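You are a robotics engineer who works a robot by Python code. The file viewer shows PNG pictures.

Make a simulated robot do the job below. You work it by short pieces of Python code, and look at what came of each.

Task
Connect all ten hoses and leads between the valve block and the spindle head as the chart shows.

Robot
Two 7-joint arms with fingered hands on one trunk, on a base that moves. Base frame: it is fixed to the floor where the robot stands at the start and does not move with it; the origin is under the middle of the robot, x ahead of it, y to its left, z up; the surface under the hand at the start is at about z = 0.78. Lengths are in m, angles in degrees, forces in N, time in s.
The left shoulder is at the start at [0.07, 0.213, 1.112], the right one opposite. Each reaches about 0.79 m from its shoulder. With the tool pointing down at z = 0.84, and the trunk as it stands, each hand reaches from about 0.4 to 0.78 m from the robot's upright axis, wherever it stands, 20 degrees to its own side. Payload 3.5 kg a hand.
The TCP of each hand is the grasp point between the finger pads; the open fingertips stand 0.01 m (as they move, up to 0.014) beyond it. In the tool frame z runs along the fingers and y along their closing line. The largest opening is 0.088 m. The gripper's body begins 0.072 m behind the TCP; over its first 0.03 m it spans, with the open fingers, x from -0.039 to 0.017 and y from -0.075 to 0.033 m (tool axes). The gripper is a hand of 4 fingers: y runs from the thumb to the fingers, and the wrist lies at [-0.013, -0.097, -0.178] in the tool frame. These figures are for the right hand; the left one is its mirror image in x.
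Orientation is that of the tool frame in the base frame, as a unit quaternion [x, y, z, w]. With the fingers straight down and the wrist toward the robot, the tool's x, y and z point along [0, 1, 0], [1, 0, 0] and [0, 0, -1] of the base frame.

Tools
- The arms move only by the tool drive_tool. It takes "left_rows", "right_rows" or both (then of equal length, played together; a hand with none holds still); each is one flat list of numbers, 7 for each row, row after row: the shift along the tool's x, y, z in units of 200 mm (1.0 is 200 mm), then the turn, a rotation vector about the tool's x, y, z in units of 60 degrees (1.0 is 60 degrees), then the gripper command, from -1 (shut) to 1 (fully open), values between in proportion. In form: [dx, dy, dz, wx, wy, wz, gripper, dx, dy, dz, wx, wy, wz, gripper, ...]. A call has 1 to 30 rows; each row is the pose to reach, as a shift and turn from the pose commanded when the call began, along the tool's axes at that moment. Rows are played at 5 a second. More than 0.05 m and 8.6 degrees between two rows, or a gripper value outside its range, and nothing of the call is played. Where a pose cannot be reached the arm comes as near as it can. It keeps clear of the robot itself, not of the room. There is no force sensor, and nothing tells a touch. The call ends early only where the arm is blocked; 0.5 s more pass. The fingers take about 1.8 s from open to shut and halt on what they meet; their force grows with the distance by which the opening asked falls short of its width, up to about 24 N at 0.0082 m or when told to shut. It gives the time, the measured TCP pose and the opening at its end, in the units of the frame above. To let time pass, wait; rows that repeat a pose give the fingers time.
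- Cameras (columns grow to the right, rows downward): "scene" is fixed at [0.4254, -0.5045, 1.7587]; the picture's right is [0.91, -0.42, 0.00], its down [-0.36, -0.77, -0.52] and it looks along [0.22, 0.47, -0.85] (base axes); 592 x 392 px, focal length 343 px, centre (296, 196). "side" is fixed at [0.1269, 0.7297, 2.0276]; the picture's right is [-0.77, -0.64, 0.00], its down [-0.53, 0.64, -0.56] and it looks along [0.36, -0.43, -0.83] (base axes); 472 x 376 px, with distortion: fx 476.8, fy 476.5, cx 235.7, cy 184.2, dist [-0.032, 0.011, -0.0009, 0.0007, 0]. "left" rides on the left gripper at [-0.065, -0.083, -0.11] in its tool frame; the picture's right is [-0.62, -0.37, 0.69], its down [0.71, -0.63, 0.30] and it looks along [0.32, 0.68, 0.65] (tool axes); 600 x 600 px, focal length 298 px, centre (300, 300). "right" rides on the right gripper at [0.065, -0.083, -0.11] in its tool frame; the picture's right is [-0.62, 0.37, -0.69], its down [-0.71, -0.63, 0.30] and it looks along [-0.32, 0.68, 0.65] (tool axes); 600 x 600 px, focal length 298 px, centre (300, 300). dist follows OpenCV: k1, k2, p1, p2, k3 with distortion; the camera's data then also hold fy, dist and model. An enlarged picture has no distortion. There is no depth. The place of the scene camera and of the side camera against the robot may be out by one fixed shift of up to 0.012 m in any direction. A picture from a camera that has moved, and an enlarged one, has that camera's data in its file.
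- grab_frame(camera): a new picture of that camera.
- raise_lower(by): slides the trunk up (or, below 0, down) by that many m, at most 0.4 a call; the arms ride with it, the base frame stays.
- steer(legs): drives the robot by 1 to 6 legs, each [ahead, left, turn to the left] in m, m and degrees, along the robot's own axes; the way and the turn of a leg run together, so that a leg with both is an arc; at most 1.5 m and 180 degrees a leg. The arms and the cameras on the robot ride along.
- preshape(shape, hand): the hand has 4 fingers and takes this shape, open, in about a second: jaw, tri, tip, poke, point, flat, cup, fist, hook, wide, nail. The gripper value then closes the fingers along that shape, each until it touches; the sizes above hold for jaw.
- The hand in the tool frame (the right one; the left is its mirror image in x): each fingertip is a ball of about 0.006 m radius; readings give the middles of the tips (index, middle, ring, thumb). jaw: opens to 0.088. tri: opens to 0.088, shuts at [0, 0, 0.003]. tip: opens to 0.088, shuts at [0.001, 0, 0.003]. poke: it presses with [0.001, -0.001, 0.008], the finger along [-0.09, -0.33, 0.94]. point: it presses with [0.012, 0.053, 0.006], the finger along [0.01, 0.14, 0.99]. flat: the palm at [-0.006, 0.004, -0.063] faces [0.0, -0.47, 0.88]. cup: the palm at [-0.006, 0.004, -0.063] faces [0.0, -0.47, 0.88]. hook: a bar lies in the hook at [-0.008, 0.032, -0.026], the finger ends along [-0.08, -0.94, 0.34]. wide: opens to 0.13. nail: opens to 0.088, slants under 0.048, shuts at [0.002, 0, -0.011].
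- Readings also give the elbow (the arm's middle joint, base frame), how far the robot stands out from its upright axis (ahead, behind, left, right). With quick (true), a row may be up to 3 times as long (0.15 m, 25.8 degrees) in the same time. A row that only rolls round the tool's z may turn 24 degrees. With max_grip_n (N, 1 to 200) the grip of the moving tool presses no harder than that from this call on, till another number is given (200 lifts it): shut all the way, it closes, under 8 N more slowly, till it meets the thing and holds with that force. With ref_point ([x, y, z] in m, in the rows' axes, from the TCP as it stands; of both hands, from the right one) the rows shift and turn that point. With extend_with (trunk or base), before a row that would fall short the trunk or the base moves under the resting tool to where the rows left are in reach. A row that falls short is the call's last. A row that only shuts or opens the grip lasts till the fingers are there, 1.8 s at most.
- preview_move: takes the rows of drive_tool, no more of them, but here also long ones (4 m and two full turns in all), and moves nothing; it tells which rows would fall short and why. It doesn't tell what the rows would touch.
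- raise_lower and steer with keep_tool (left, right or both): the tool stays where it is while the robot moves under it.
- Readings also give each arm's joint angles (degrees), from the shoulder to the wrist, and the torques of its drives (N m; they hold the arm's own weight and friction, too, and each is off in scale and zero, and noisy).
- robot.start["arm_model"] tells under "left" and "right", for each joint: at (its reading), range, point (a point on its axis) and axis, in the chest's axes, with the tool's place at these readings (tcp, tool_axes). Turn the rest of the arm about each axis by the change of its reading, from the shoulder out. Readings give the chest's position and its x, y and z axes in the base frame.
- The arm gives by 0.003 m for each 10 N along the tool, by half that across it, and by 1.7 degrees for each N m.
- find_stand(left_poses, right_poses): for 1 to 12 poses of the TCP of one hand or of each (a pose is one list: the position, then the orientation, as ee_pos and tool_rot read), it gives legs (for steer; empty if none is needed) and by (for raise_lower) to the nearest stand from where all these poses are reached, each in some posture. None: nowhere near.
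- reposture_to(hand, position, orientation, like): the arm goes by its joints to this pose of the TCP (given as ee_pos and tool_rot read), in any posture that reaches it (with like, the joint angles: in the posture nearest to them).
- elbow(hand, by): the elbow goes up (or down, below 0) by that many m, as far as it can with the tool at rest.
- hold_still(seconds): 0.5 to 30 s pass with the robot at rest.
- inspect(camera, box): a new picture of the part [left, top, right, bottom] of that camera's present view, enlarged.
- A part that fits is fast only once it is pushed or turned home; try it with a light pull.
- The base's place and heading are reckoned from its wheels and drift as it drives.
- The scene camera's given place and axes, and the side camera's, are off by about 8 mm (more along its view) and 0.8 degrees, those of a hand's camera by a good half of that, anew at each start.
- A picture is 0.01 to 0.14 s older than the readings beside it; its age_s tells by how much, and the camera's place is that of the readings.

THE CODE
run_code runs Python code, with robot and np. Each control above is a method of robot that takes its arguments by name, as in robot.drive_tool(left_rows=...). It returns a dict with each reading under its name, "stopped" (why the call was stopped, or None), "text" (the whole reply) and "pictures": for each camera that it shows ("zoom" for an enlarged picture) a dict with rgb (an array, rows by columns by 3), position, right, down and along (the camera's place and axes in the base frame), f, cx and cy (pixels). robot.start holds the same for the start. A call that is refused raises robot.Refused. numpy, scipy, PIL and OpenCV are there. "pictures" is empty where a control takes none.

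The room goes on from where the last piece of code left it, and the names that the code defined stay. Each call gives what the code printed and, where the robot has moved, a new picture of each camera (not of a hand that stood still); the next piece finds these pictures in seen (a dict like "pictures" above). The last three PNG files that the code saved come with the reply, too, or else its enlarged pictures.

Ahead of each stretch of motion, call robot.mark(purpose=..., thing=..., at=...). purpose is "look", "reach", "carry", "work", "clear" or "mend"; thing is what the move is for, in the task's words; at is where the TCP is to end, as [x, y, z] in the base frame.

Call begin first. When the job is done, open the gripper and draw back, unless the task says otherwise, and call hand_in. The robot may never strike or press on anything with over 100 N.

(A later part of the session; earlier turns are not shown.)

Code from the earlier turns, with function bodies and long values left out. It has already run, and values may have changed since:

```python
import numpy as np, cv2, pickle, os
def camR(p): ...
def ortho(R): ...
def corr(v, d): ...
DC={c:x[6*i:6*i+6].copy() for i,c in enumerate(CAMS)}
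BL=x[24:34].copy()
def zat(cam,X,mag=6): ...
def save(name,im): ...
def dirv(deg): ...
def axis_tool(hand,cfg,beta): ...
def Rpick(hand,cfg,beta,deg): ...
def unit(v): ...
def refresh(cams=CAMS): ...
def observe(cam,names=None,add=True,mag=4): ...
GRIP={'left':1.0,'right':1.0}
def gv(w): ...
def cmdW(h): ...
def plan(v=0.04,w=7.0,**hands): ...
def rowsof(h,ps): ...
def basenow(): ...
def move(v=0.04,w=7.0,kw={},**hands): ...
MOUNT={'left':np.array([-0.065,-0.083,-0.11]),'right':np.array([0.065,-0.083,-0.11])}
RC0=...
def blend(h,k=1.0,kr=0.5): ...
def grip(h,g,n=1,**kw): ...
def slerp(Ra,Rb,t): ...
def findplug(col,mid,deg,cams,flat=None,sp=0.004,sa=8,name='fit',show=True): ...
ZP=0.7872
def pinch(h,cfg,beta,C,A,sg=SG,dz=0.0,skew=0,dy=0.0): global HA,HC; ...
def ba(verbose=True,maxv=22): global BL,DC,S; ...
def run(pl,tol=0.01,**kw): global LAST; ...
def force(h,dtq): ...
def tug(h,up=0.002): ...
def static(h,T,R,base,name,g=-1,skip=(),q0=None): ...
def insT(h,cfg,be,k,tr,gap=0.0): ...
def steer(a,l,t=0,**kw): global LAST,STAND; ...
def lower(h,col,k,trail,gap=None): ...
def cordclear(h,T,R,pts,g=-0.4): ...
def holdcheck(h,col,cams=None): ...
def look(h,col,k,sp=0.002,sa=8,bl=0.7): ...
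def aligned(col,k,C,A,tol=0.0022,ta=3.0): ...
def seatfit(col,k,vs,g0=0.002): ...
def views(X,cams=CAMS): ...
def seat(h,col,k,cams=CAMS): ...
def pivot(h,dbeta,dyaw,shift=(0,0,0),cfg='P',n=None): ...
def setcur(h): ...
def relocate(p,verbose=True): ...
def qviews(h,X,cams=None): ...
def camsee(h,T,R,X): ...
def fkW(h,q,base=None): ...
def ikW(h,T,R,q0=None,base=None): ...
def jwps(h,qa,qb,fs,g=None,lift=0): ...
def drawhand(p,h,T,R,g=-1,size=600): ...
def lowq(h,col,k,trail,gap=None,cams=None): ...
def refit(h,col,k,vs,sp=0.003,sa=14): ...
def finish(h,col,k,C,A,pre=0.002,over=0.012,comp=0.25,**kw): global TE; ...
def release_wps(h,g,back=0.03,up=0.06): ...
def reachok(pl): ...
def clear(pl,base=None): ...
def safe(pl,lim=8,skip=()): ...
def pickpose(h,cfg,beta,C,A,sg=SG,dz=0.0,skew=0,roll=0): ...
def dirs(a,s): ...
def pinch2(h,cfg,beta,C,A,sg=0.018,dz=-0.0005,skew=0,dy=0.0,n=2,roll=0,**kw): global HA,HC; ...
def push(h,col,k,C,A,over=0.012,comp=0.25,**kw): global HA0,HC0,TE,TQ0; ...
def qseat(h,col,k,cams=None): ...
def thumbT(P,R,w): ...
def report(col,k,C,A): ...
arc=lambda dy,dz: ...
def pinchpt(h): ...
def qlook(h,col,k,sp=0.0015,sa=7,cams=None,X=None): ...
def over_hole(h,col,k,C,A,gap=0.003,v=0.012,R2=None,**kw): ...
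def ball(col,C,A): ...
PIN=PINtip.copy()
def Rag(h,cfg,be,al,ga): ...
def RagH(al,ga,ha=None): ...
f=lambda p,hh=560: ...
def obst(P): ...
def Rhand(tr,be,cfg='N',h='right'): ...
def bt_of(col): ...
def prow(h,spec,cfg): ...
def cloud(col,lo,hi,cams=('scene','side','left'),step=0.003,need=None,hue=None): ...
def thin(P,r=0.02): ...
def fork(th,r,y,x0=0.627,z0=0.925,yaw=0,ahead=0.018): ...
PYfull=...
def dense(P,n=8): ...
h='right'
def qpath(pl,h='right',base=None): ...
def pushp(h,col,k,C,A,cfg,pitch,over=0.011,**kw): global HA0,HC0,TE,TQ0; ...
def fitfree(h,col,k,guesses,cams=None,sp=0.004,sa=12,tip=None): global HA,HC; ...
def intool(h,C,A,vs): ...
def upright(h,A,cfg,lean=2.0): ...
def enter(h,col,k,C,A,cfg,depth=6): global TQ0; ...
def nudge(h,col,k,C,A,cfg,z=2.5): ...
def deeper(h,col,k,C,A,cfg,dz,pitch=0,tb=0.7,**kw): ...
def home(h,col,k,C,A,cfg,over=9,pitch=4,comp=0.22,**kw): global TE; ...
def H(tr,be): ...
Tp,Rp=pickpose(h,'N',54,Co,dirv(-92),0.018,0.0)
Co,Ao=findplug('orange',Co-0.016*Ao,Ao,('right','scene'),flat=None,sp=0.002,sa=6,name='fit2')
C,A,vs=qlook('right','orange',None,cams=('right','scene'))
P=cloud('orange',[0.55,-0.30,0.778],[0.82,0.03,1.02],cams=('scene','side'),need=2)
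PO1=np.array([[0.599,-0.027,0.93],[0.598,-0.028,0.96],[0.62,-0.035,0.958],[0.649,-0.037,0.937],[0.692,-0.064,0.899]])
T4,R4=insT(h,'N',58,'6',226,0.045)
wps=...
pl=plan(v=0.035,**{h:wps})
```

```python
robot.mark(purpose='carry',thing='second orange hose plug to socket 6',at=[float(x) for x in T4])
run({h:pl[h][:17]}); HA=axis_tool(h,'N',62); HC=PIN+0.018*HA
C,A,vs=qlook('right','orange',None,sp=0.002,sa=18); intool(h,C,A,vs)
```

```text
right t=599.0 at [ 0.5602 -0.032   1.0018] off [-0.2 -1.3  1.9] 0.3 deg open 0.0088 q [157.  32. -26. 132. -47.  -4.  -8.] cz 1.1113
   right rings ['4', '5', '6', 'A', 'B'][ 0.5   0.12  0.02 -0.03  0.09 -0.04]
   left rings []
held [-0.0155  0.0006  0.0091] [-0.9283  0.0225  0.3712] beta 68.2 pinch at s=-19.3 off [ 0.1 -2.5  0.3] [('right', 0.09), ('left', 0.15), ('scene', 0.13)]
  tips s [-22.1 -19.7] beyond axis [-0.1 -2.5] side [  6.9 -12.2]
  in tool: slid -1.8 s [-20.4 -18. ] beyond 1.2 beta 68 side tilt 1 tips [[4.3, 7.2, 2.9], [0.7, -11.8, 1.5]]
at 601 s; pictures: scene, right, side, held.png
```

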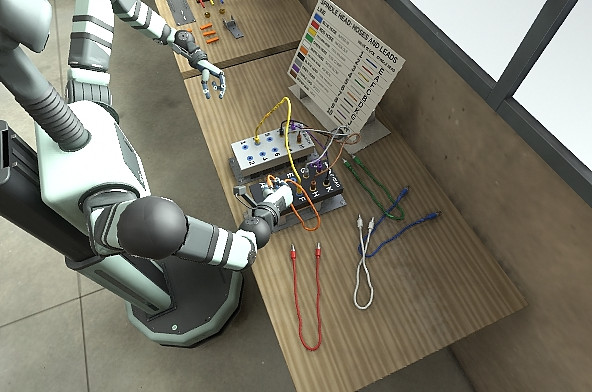

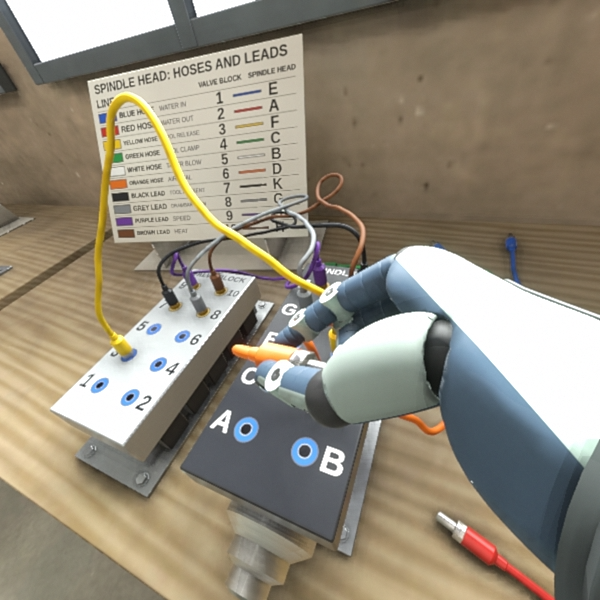

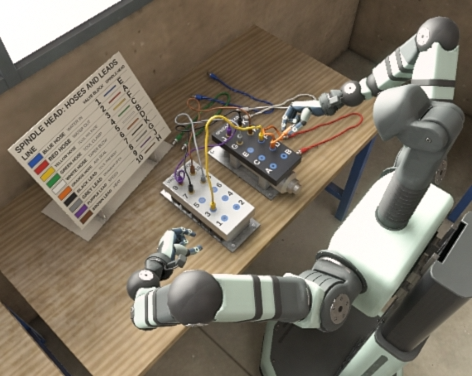

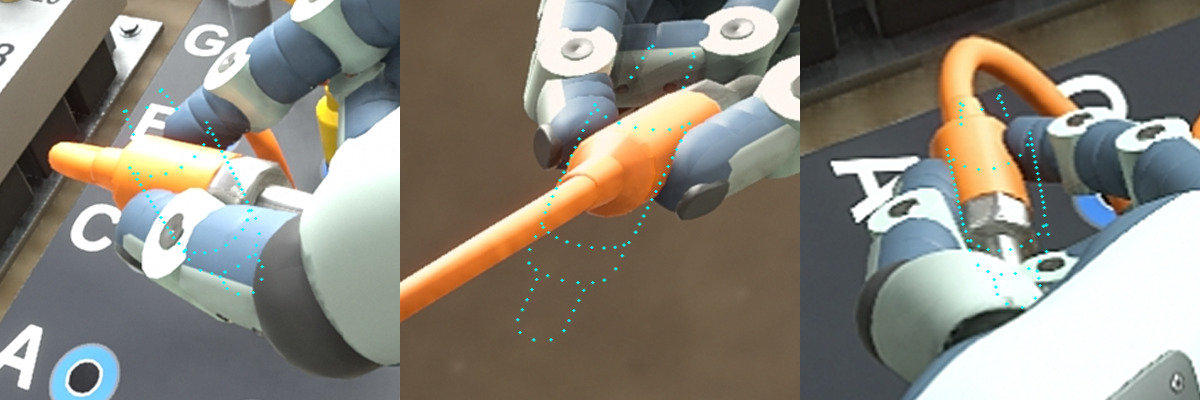

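```python
T,R=cmdW(h); Rd=Rpick(h,'N',80,268); Td=np.array([0.655,-0.25,0.797])
wps=[([0.58,-0.13,0.965],RagH(280,58,axis_tool(h,'N',52))),([0.625,-0.21,0.87],Rpick(h,'N',84,272)),(Td,Rd)]
pl=plan(v=0.035,**{h:wps})
if safe(pl):
    robot.mark(purpose='mend',thing='lay the second orange plug on the table to grip it with three fingers',at=[float(x) for x in Td])
    pl[h]+=[(Td,Rd,gv(0.03)),(Td+[0,0,0.010],Rd,gv(0.04)),(Td+[0,0,0.022],Rd,gv(0.05))]
    run(pl); LAST=robot.preshape(shape='tri',hand='right'); GRIP[h]=1; refresh(); print(np.array(LAST['right_fingertips']),LAST['right_opening'])
    X=Td+[0,0,0.0]; save('z',np.hstack([f(zat('right',X,2),460),f(zat('scene',X,5),460)]))
```

```text
right 13 rows; margin (13, 0) err 0.0000 end q [121.  13. -23. 101. -16.  19. -20.] {'table': (8.1, 'itip', 12)}
right t=606.1 at [ 0.6535 -0.251   0.8213] off [-1.5 -1.   2.3] 0.4 deg open 0.0474 q [125.  11. -26. 104. -18.  16. -20.] cz 1.1099
[[ 0.0068  0.0491  0.0028]
 [-0.0078  0.0471  0.0041]
 [-0.0213 -0.0063 -0.047 ]
 [-0.0006 -0.0496  0.0008]] 0.0819
at 607 s; pictures: scene, right, side, z.png
```

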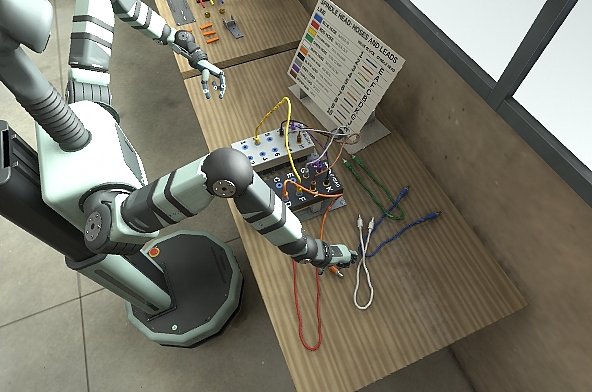

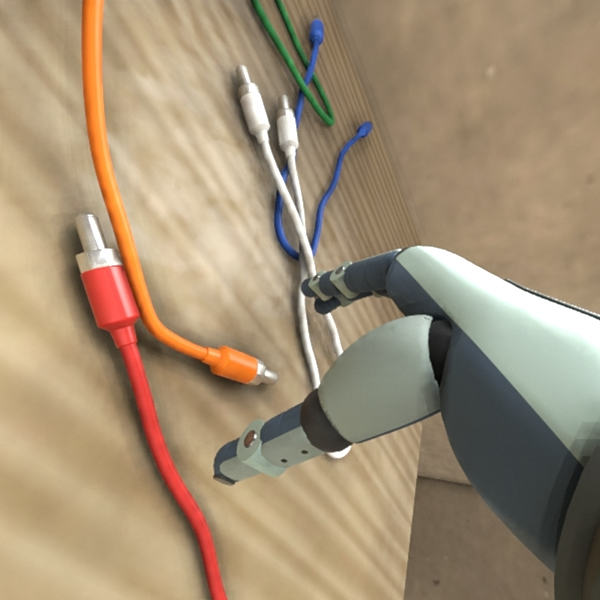

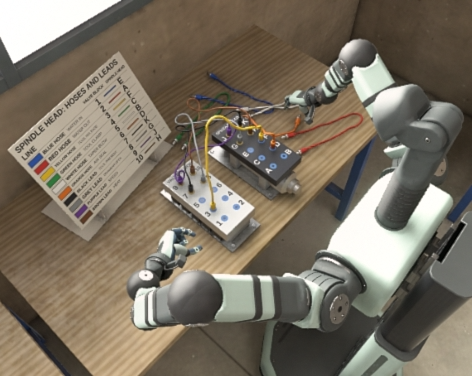

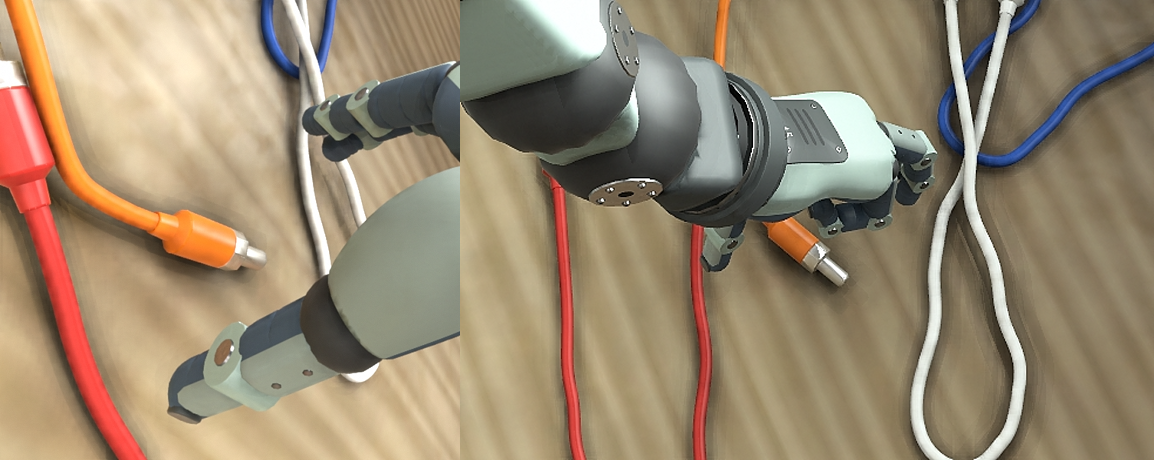

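```python
PIN=np.array([-0.0008,0,0.003])
Co,Ao=findplug('orange',[0.647,-0.255,ZP],-66,('right','scene'),flat=None,sp=0.005,sa=10)
Tp,Rp=pickpose(h,'N',83,Co,unit(np.r_[Ao[:2],0]),0.016,0.0); Tp[2]=0.790; static(h,Tp,Rp,basenow(),'pick',q0=np.array(LAST['right_joint angles']))
robot.mark(purpose='reach',thing='second orange hose plug',at=[float(x) for x in Tp])
pl=plan(v=0.02,**{h:[(Tp+[0,0,0.016],Rp,gv(0.03))]})
if safe(pl,lim=5):
    pl[h]+=[pl[h][-1]]; run(pl); refresh(); print(blend(h),np.array(LAST['right_fingertips']))
    Co,Ao=findplug('orange',Co-0.016*Ao,Ao,('right','scene'),flat=None,sp=0.002,sa=6,name='fit2')
```

```text
fit shoulder [ 0.6562 -0.2636  0.7867] dir -67.7 slope -1.7 [('right', 0.55), ('scene', 0.41)]
pick                   [120  26 -24  94 -35   6 -50] e 0.000 m 49 {}
right 7 rows; margin (36, 0) err 0.0000 end q [123.  26. -24.  95. -33.   4. -51.] {'table': (17.1, 'itip', 6)}
right t=609.7 at [ 0.6502 -0.2477  0.807 ] off [0.6 0.1 1. ] 0.2 deg open 0.0309 q [121.  21. -31.  95. -40.   6. -47.] cz 1.1099
[-0.3553  0.7446 -1.6807] [[ 0.0071  0.0212  0.0031]
 [-0.0066  0.0216  0.0036]
 [-0.0211 -0.0061 -0.046 ]
 [ 0.0002 -0.0212  0.0021]]
fit2 shoulder [ 0.6567 -0.2638  0.7847] dir -67.2 slope -1.0 [('right', 0.49), ('scene', 0.16)]
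at 610 s; pictures: scene, right, side, fit.png, fit2.png
```

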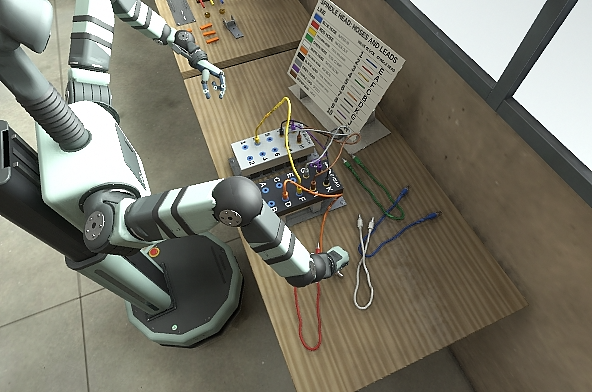

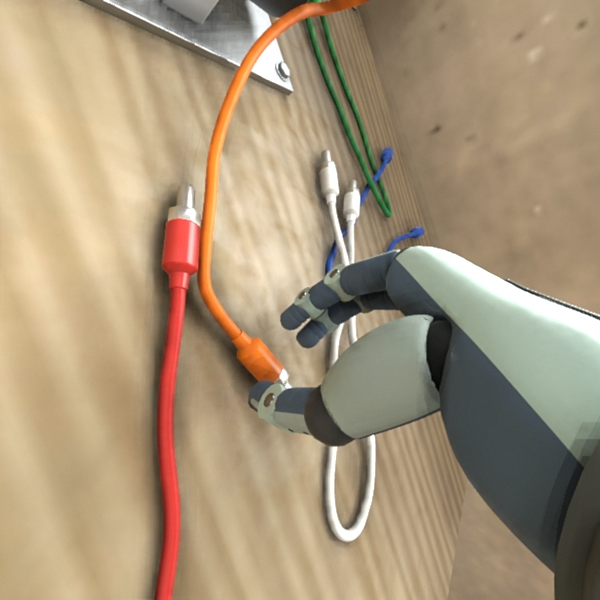

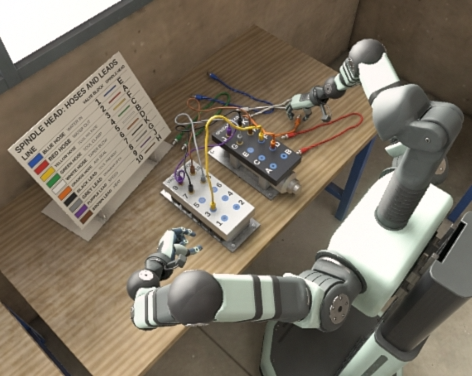

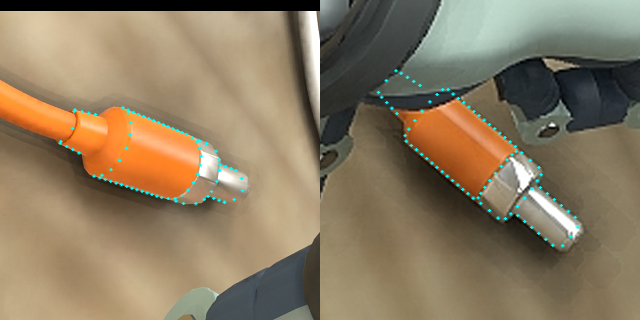

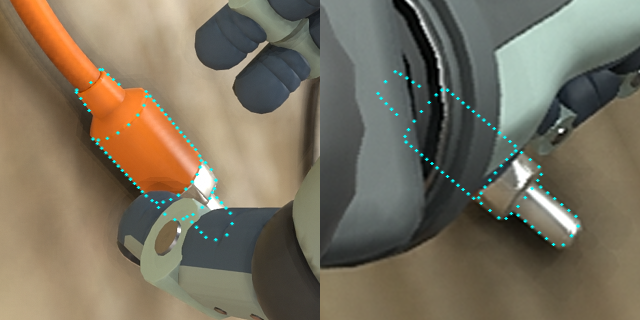

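```python
def intool(h,C,A,vs):
    p=[p for p,w in vs if p['cam']==h][0]; pc,Rc=corr(dict(pos=MOUNT[h],R=ortho(RC0[h])),DC[h]); Rw=ortho(camR(p)); M=Rc@Rw.T
    c=pc+M@(C-p['position']); a=M@A; F=np.array(LAST[h+'_fingertips']); tri=LAST[h+'_shape']=='tri'
    ft=np.array([F[:2].mean(0) if tri else F[0],F[3]]); m=ft.mean(0); yy=unit(ft[0]-ft[1])
    q=c+((m-c)@a)*a; ray=unit(q-pc); nrm=unit(yy-(yy@a)*a); t=((m-q)@nrm)/(ray@nrm); c2=c+t*ray
    u=unit(np.cross(a,nrm)); u*=np.sign(u[2]); G=F[[0,1,3]] if tri else F[[0,3]]; e=G-c2
    print('  in tool: slid %.1f'%(t*1000),'s',np.round(e@a*1000,1),'beyond',np.round(e@u*1000,1),'beta %.0f side tilt %.0f'%(np.degrees(np.arctan2(abs(a[0]),a[2])),np.degrees(np.arcsin(a[1]))),'tips',np.round(G*1000,1).tolist())
pinch2('right','N',83,np.array([0.6565,-0.2637,0.7868]),dirv(-67.5),sg=0.016,dz=-0.0006,max_grip_n=18)
C,A,vs=qlook('right','orange',None,cams=('right','scene')); intool(h,C,A,vs)
```

```text
right t=610.5 at [ 0.6486 -0.2472  0.7909] off [-1.3  0.6  1.8] 0.1 deg open 0.0308 q [118.  22. -29.  94. -40.   8. -47.] cz 1.1099
right t=612.2 at [ 0.6483 -0.2471  0.7909] off [-1.6  0.7  1.8] 0.1 deg open 0.0094 q [118.  22. -29.  94. -40.   8. -47.] cz 1.1099
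[ 0.0072  0.0097  0.0032 -0.0012 -0.011   0.0019]
   right rings []
held [-0.0172 -0.0022  0.0062] [-0.985  -0.0079  0.1723] beta 80.1 pinch at s=-16.7 off [-0.1  1.3 -0.8] [('right', 0.23), ('scene', 0.15)]
  tips s [-26.  -10.8 -17.8] beyond axis [-0.5 -3.1 -3.2] side [ 10.5  10.1 -10.1]
  in tool: slid 1.2 s [-25.2 -10.  -17. ] beyond [-0.9 -3.5 -2.2] beta 80 side tilt -0 tips [[7.2, 9.7, 3.2], [-8.2, 9.2, 3.2], [-1.2, -11.0, 1.9]]
at 612 s; pictures: scene, right, side, held.png
```

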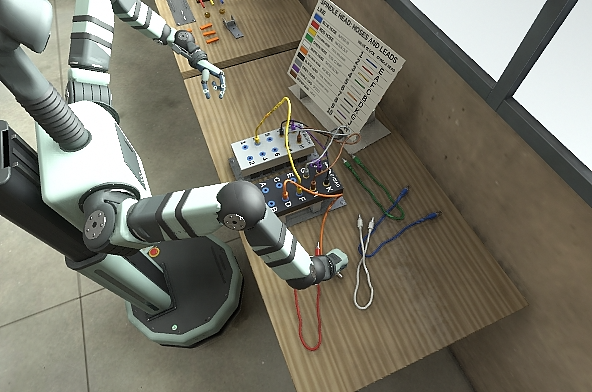

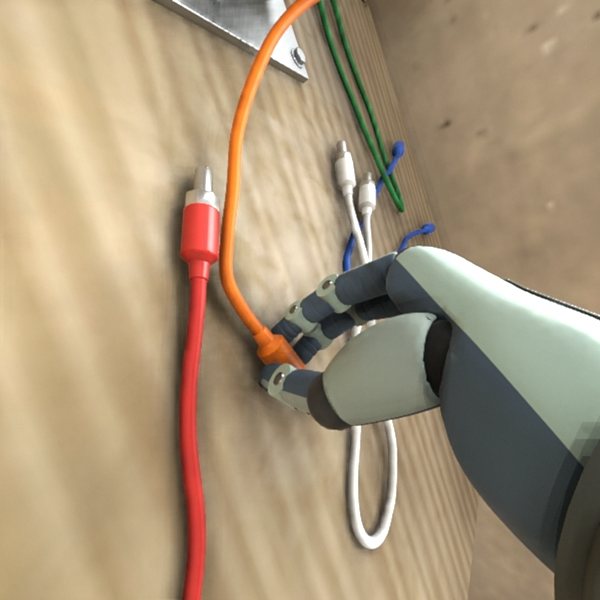

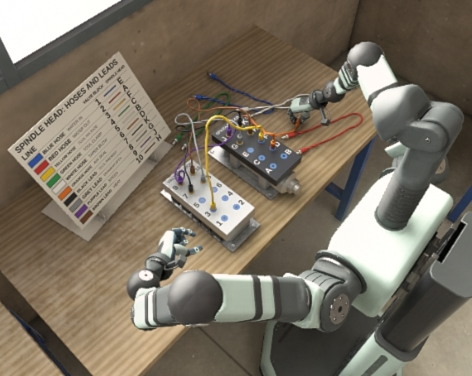

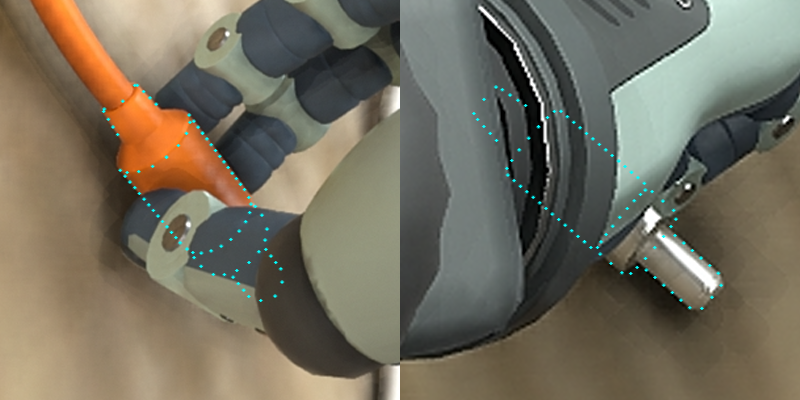

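```python
T,R=cmdW(h); g=gv(0.02); Tp,Rp=pickpose(h,'N',90,np.r_[C[:2],0.7866],unit(np.r_[A[:2],0]),0.015,-0.0008,roll=3.5); print(Tp-T)
robot.mark(purpose='mend',thing='level the three-finger grip on the orange plug',at=[float(x) for x in Tp])
run({h:[(T,R,g),((T+Tp)/2+[0,0,0.002],slerp(R,Rp,0.6),g),(Tp,Rp,g),(Tp,Rp,g)]}); grip(h,-1,2,max_grip_n=18)
HA=axis_tool(h,'N',90); HC=PIN+0.015*HA
C,A,vs=qlook('right','orange',None,cams=('right','scene')); intool(h,C,A,vs)
```

```text
[-0.0013 -0.0027 -0.0003]
right t=614.3 at [ 0.6466 -0.2508  0.7904] off [-2.1 -0.2  1.6] 0.3 deg open 0.02 q [117.  28. -28.  88. -46.   2. -46.] cz 1.1099
right t=615.8 at [ 0.6464 -0.251   0.7906] off [-2.3 -0.4  1.8] 0.3 deg open 0.0061 q [117.  28. -28.  88. -46.   2. -46.] cz 1.1103
   right rings []
held [-0.0159 -0.0023  0.0037] [-0.9997 -0.0242  0.0037] beta 89.8 pinch at s=-16.5 off [-0.   0.5 -0.4] [('right', 0.27), ('scene', 0.09)]
  tips s [-25.   -9.2 -16.6] beyond axis [-2.5 -2.  -2.4] side [  8.1   9.6 -12.3]
  in tool: slid -0.8 s [-24.2  -8.3 -15.8] beyond [-1.8 -1.2 -1.5] beta 90 side tilt -2 tips [[8.4, 8.6, 3.0], [-7.5, 9.7, 3.6], [0.6, -12.0, 3.1]]
at 616 s; pictures: scene, right, side, held.png
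```

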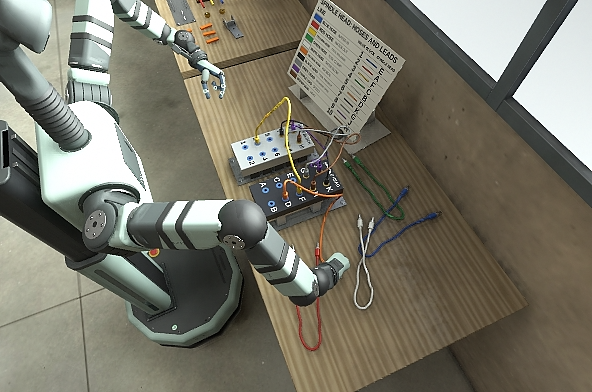

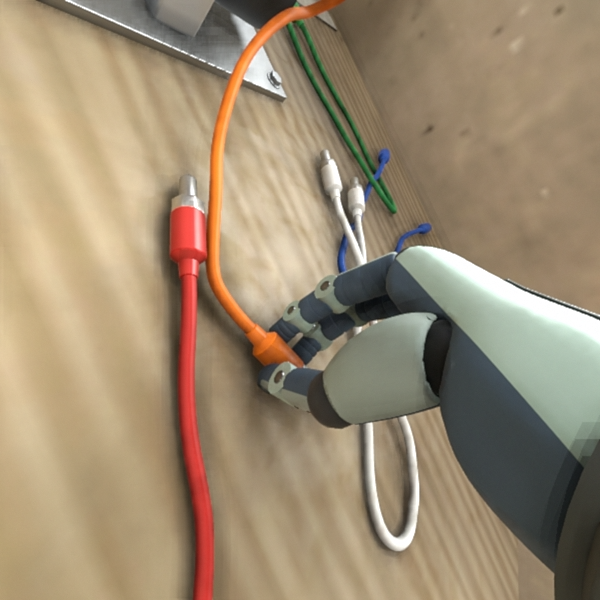

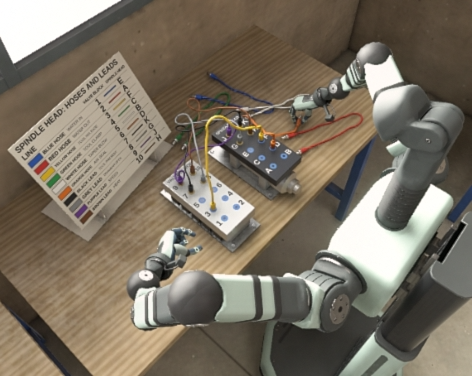

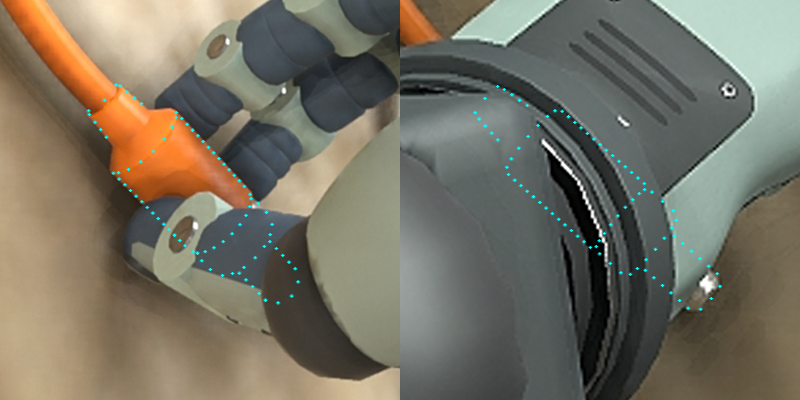

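```python
T,R=cmdW(h); T4,R4=insT(h,'N',74,'6',226,0.045)
wps=[([0.642,-0.243,0.822],H(290,2)),([0.605,-0.19,0.885],H(286,22)),([0.575,-0.13,0.955],H(282,55)),([0.565,-0.04,0.995],H(270,76)),([0.592,0.08,0.99],H(250,76)),(T4,R4)]
pl=plan(v=0.035,**{h:wps}); ok=safe(pl); print(ok)
for nm,Pc in (('yellow',PYfull),('orange',PO1)): print(nm,[(i,cordclear(h,p[0],p[1],dense(Pc))) for i,p in enumerate(pl[h]) if cordclear(h,p[0],p[1],dense(Pc))])
if ok:
    k=[i for i,p in enumerate(pl[h]) if p[0][1]>-0.045][0]
    robot.mark(purpose='carry',thing='second orange hose plug to socket 6',at=[float(x) for x in T4])
    run({h:pl[h][:k+1]}); rest=pl[h][k+1:]
    C,A,vs=qlook('right','orange',None,sp=0.002,sa=12); intool(h,C,A,vs)
```

```text
right 21 rows; margin (0, 18) err 0.0091 end q [  33.   11.  106.  113.  -77.   52. -110.] {'table': (11.8, 'itip', 0), 'spindle': (33.4, 'fore1', 20), 'p8': (34.3, 'itip', 20), 'nose': (33.7, 'fore2', 20)}
True
yellow []
orange []
right t=618.9 at [ 0.5636 -0.0345  0.9962] off [-1.5  0.8  1.2] 0.4 deg open 0.0052 q [143.  45. -23. 126. -62.  -8. -10.] cz 1.1102
   right rings ['1', '2', '4', '5', '6', 'A', 'B'][-1.43 -0.31  0.59  0.03 -0.06 -0.  ]
   left rings []
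held [-0.0117 -0.0052  0.0034] [-0.9882 -0.1425 -0.0561] beta 93.2 pinch at s=-14.6 off [-0.1  1.1 -0.6] [('right', 0.28), ('left', 0.42), ('scene', 0.2)]
  tips s [-24.3  -8.4 -15.1] beyond axis [-0.6 -0.  -0.1] side [  9.2   9.8 -10.6]
  in tool: slid 1.2 s [-24.8  -8.9 -15.6] beyond [-1.1 -0.6 -0.8] beta 93 side tilt -8 tips [[9.7, 8.9, 3.8], [-6.1, 7.3, 3.4], [3.3, -12.0, 3.7]]
at 621 s; pictures: scene, right, side, held.png
```

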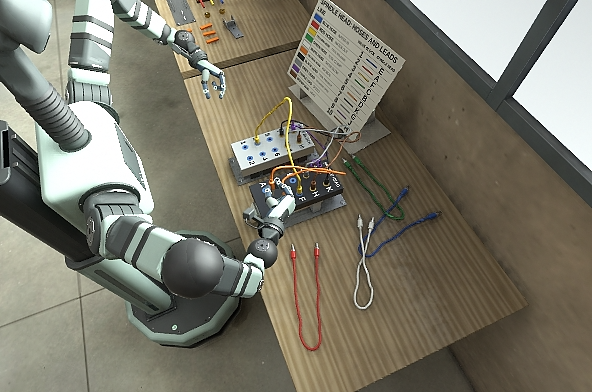

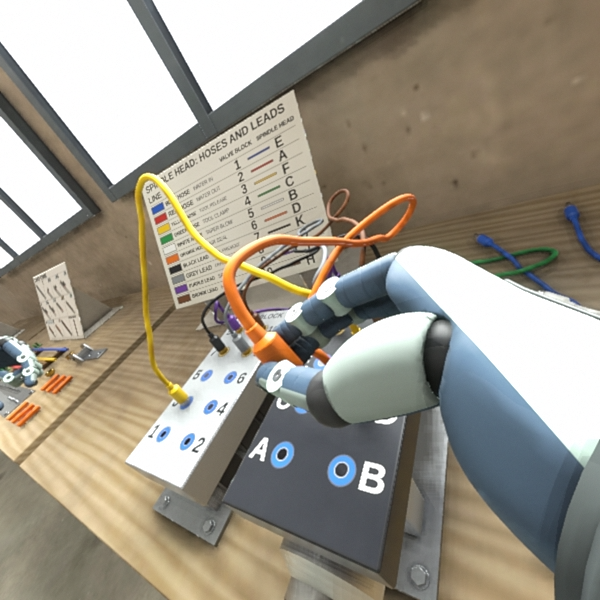

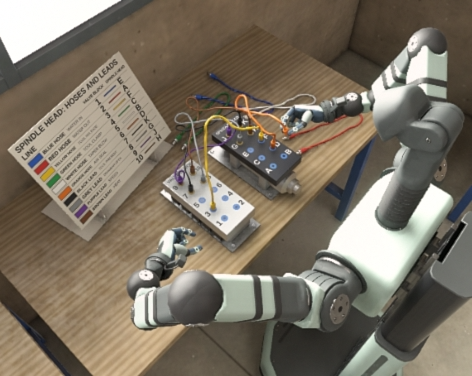

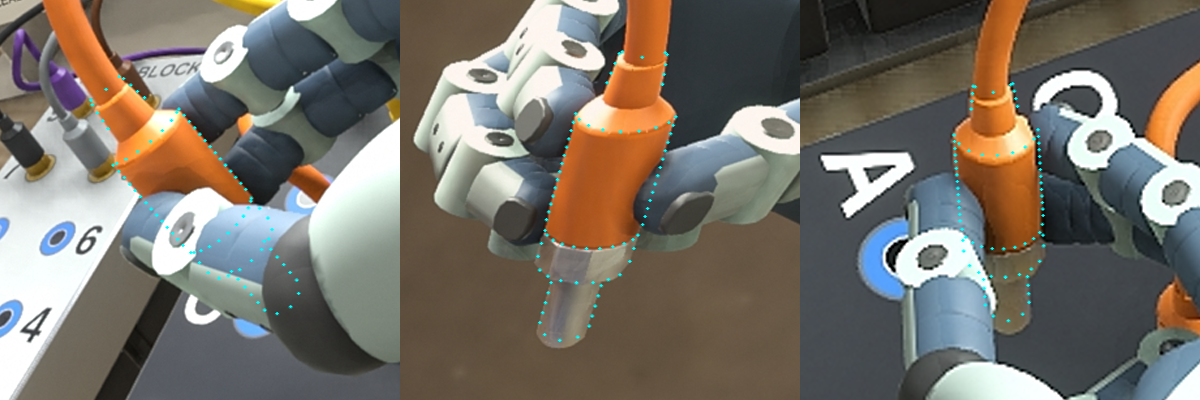

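```python
for tr,be in ((226,74),(232,70),(220,74)):
    T4,R4=insT(h,'N',be,'6',tr,0.04)
    pl=plan(v=0.03,**{h:[([0.595,0.08,0.985],H(252,74)),(T4,R4)]})
    r=robot.preview_move(right_rows=rowsof(h,pl[h])); print(tr,be,r['text'][:700]); print({k:v for k,v in r.items() if k not in('text','pictures')}.keys())
qpath(pl)
```

```text
226 74 every row is in reach
right fingertips at the last pose, as now bent (base frame): [[0.66, 0.177, 0.926], [0.656, 0.173, 0.913], [0.606, 0.139, 0.916], [0.642, 0.188, 0.92]]
dict_keys(['stopped', 'every row is in reach', 'right fingertips at the last pose, as now bent (base frame)'])
232 70 every row is in reach
right fingertips at the last pose, as now bent (base frame): [[0.661, 0.177, 0.926], [0.656, 0.173, 0.912], [0.61, 0.135, 0.92], [0.642, 0.187, 0.92]]
dict_keys(['stopped', 'every row is in reach', 'right fingertips at the last pose, as now bent (base frame)'])
220 74 every row is in reach
right fingertips at the last pose, as now bent (base frame): [[0.66, 0.175, 0.926], [0.656, 0.173, 0.913], [0.602, 0.144, 0.916], [0.643, 0.189, 0.921]]
dict_keys(['stopped', 'every row is in reach', 'right fingertips at the last pose, as now bent (base frame)'])
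0 [ 0.567 -0.025  0.995] [143  47 -19 127 -58  -5 -11] e 0.0000 m 17 wrist [ 0.46 -0.2   1.03]
1 [0.572 0.001 0.994] [140  47 -12 131 -54   4 -14] e 0.0000 m 13 wrist [ 0.46 -0.16  1.03]
2 [0.58  0.032 0.991] [135  47  -3 135 -51  17 -16] e 0.0000 m 9 wrist [ 0.45 -0.12  1.03]
3 [0.588 0.061 0.988] [128  45   8 137 -49  30 -18] e 0.0000 m 7 wrist [ 0.45 -0.08  1.02]
4 [0.598 0.088 0.983] [119  42  19 138 -50  44 -21] e 0.0000 m 6 wrist [ 0.45 -0.04  1.02]
5 [0.609 0.113 0.974] [106  37  33 136 -57  59 -31] e 0.0000 m 8 wrist [0.44 0.   1.01]
6 [0.621 0.136 0.96 ] [ 81  29  53 130 -84  68 -71] e 0.0095 m 0 wrist [0.44 0.05 1.  ]
7 [0.635 0.158 0.942] [  38   17  100  122  -84   57 -114] e 0.0059 m 0 wrist [0.45 0.09 0.98]
8 [0.646 0.174 0.926] [  24    4  114  114  -78   46 -123] e 0.0000 m 6 wrist [0.45 0.13 0.96]
9 [0.651 0.18  0.92 ] [  17   -3  122  111  -71   39 -126] e 0.0000 m 13 wrist [0.45 0.14 0.96]
at 625 s; pictures: scene, side
```

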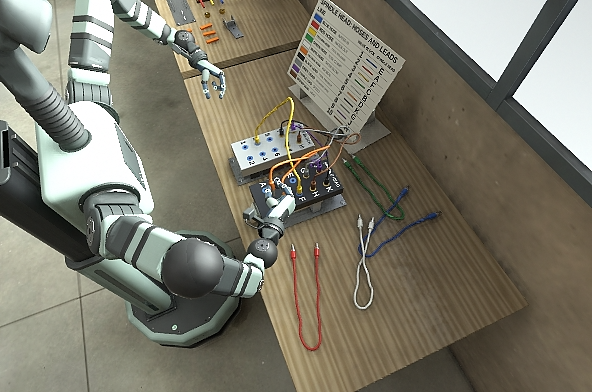

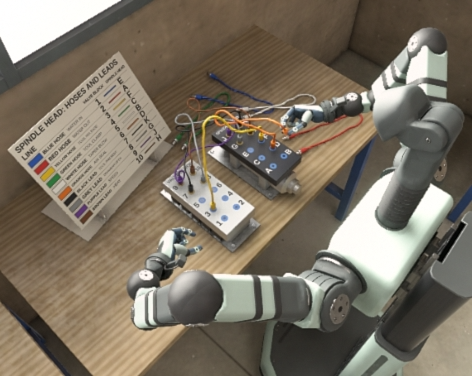

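```python
b0=basenow(); qn=np.array(LAST['right_joint angles'])
for dy in (0.12,0.17):
  for dx in (0.0,):
    b=[b0[0]+dx,b0[1]+dy,b0[2],b0[3]]; T,R=cmdW(h); q=qn.copy(); print('dy',dy)
    for tr,be,gap in ((255,76,0.09),(240,76,0.06),(228,76,0.03),(222,76,0.014),(228,76,0.014),(228,70,0.008),(228,55,-0.008)):
        T4,R4=insT(h,'N',be,'6',tr,gap); q=static(h,T4,R4,b,'tr%d be%d gap%.0f'%(tr,be,gap*1000),q0=q)
```

```text
dy 0.12
tr255 be76 gap90       [119  43  18 122 -43  26  -8] e 0.000 m 22 {}
tr240 be76 gap60       [ 99  47  36 126 -50  46 -26] e 0.000 m 18 {}
tr228 be76 gap30       [ 54  46  79 124 -63  52 -65] e 0.000 m 20 {}
tr222 be76 gap14       [ 25  35 111 122 -63  47 -89] e 0.000 m 21 {'valve': (13, 'rdip')}
tr228 be76 gap14       [ 32  44 104 123 -52  46 -72] e 0.000 m 21 {'valve': (13, 'rdip')}
tr228 be70 gap8        [ 38  45 100 124 -50  54 -71] e 0.000 m 20 {'valve': (11, 'rdip')}
tr228 be55 gap-8       [ 43  46 106 125 -21  71 -57] e 0.000 m 19 {'valve': (5, 'rdip')}
dy 0.17
tr255 be76 gap90       [124  49  11 120 -44  16  -8] e 0.000 m 24 {}
tr240 be76 gap60       [105  55  28 126 -47  37 -23] e 0.000 m 18 {}
tr228 be76 gap30       [ 71  55  59 126 -60  49 -49] e 0.000 m 18 {}
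tr222 be76 gap14       [ 40  50  92 124 -63  48 -70] e 0.000 m 20 {'valve': (13, 'rdip')}
tr228 be76 gap14       [ 44  57  90 124 -49  44 -56] e 0.000 m 20 {'valve': (13, 'rdip')}
tr228 be70 gap8        [ 50  58  88 126 -43  50 -54] e 0.000 m 18 {'valve': (11, 'rdip')}
tr228 be55 gap-8       [ 61  59  90 127  -2  63 -27] e 0.000 m 17 {'valve': (5, 'rdip')}
at 625 s; pictures: none, as the robot has not moved
```

```python
steer(0.0,0.15); print(basenow(),cmdW(h)[0],LAST['right_opening'])
T4,R4=insT(h,'N',76,'6',227,0.036); T,R=cmdW(h)
pl=plan(v=0.03,**{h:[([0.61,0.15,0.97],H(248,76)),(T4,R4)]})
if safe(pl):
    run(pl); C,A,vs=qlook(h,'orange','6',sp=0.003,sa=10); report('orange','6',C,A); intool(h,C,A,vs); print(LAST['right_elbow'])
```

```text
None [0.1284, 0.2968, 0.2]
[0.12639999999999998, 0.2987, 0.2, 1.1093] [0.5643 0.1135 0.9951] 0.0051
right 7 rows; margin (11, 3) err 0.0000 end q [ 74.  49.  55. 126. -69.  54. -54.] {'valve': (34.7, 'rdip', 6), 'spindle': (32.1, 'flange', 5), 'p8': (30.1, 'itip', 6)}
right t=635.2 at [0.6514 0.18   0.9171] off [0.4 0.7 1.5] 0.3 deg open 0.0001 q [ 89.  38.  32. 126. -84.  59. -50.] cz 1.112
   right rings ['4', '5', '6'][-0.77 -0.43 -0.31  0.05 -0.06  0.07]
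   left rings ['2', '4', '5', '6'][ 0.18 -0.26 -0.93  0.11  0.08 -0.05]
held [-0.0151  0.001  -0.0034] [-0.9605 -0.0829 -0.2655] beta 105.5 pinch at s=-15.6 off [-0.  -1.4  0.5] [('right', 0.11), ('left', 0.08), ('scene', 0.13)]
  tip - socket [-11.4 -12.   29.5] shoulder - socket [-5.8 -7.7 41.7] tilt [-22.6 -17.3]
  tips s [-25.7 -10.1 -16.6] beyond axis [-1.3  3.6 -0.2] side [-4.2 -0.5 -1.2]
  ball [-10.6 -11.4] bottom 27.2 lean 29.8
  in tool: slid 1.4 s [-25.4  -9.8 -16.3] beyond [-4.4  1.6 -1.4] beta 105 side tilt -5 tips [[8.7, -0.8, 1.8], [-7.9, 1.5, 2.4], [-0.6, 1.4, 0.5]]
[0.4404, -0.085, 1.0842]
at 637 s; pictures: scene, right, left, side, held.png
```

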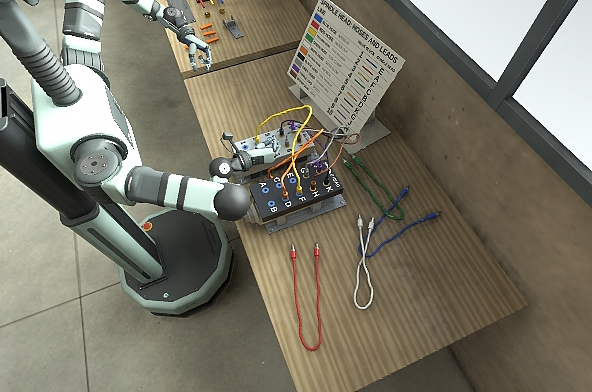

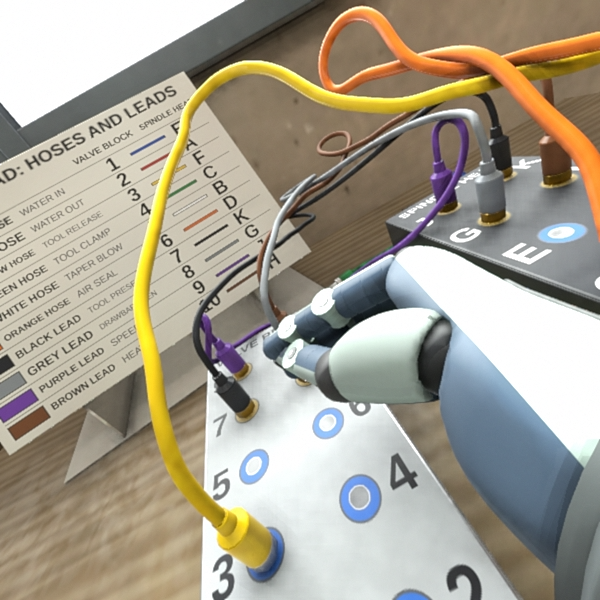

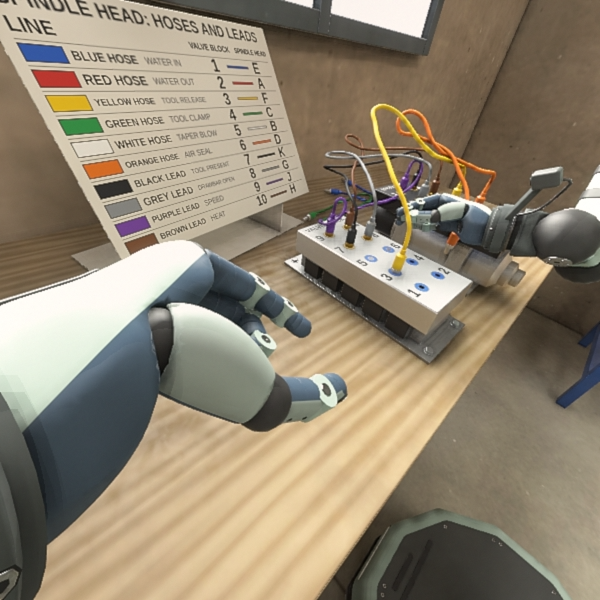

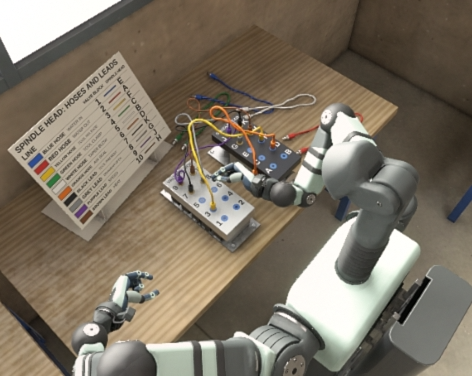

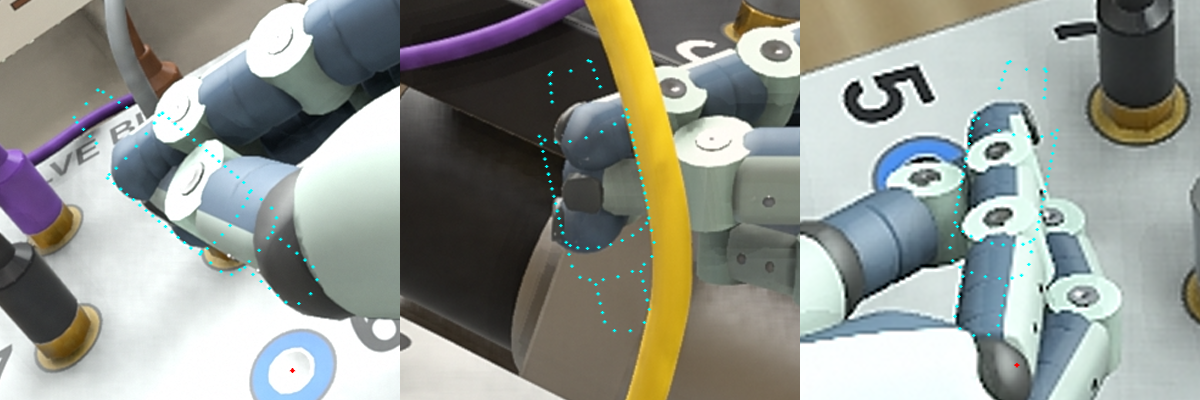

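```python
refresh(); observe('left'); observe('right'); ba()
X=np.array([0.62,0.08,0.95])
save('z',np.hstack([f(zat('left',X,3),600),f(zat('scene',X,3.5),600)]))
save('z2',f(zat('side',X,3),700))
P=cloud('orange',[0.5,-0.14,0.778],[0.84,0.2,1.15],cams=('scene','side','left'),need=3); print(np.round(thin(P,0.025),3))
```

```text
left 1(-0.0,3.2) 2(-0.2,3.7) 4(-0.5,3.8) 5(-0.9,3.3) 6(-1.0,3.8)
right 4(-0.8,-0.8) 5(-1.2,-1.2) 6(-1.2,-0.7) E(-1.3,1.0)
ba: rms 0.18 valve shift [-0. -0. -0.] z 0.8600918541651498 odo [ 0.86  2.6  -0.22] left [0.6 1.9 2.1]| right [ 1.5 -2.1  3.6] last [-0.66 -0.81 -0.24  0.1   0.02  0.04]
[[ 0.592  0.072  0.882]
 [ 0.599 -0.029  0.925]
 [ 0.598 -0.024  0.952]
 [ 0.609  0.055  0.948]
 [ 0.626  0.049  0.962]
 [ 0.646  0.043  0.979]
 [ 0.666  0.039  0.989]
 [ 0.694  0.048  1.001]
 [ 0.712  0.047  1.013]
 [ 0.727  0.043  1.027]
 [ 0.736  0.062  1.003]]
at 649 s; pictures: z.png, z2.png
```

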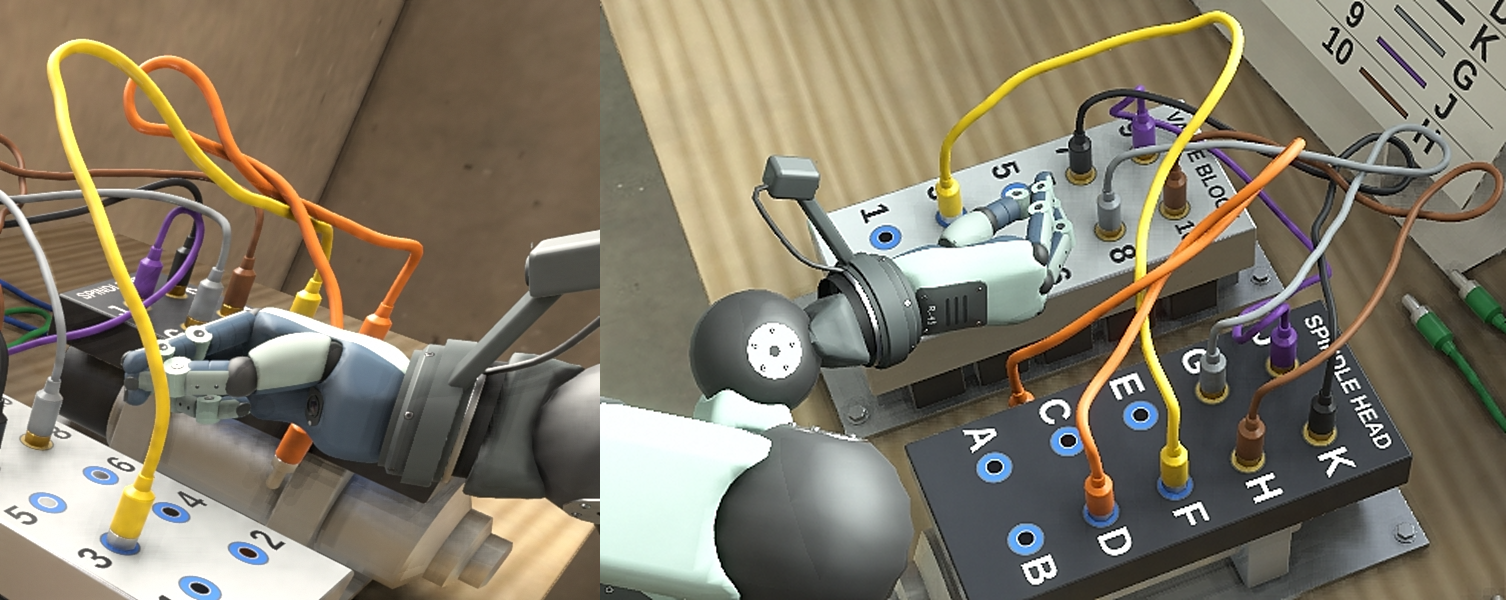

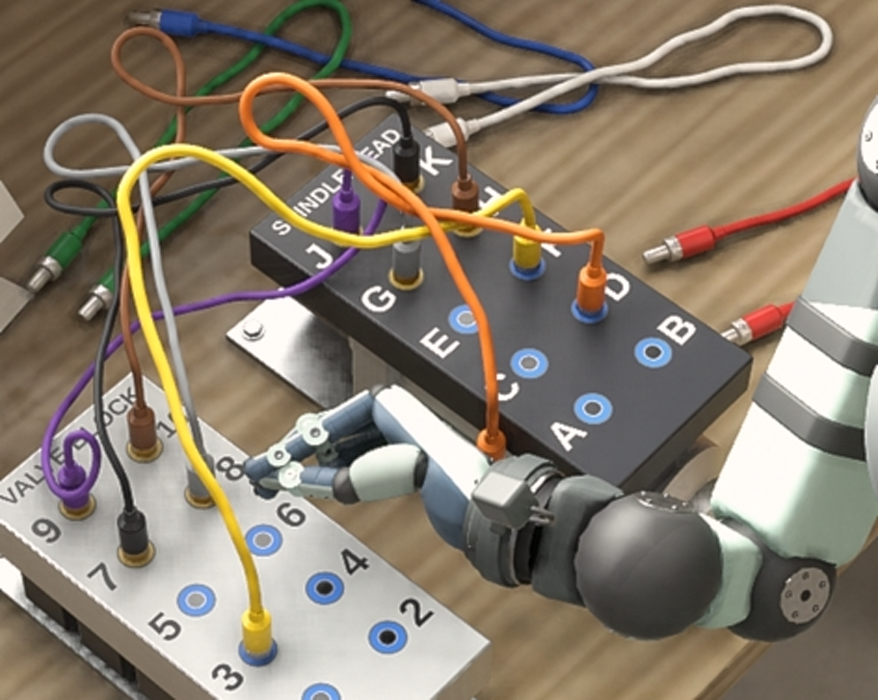

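```python
Co,Ao=findplug('orange',[0.592,0.076,0.864],[0,0.1,-1],('left','scene','side'),flat=None,sp=0.005,sa=10)
print(BL)
```

```text
fit shoulder [0.5925 0.0686 0.857 ] dir -17.0 slope -86.3 [('left', 0.31), ('scene', 0.07), ('side', 0.12)]
[ 0.6541  0.2063  0.8601 -0.0463  0.6443 -0.0036  0.8961 -0.0464  0.044   0.05  ]
at 652 s; pictures: fit.png
```

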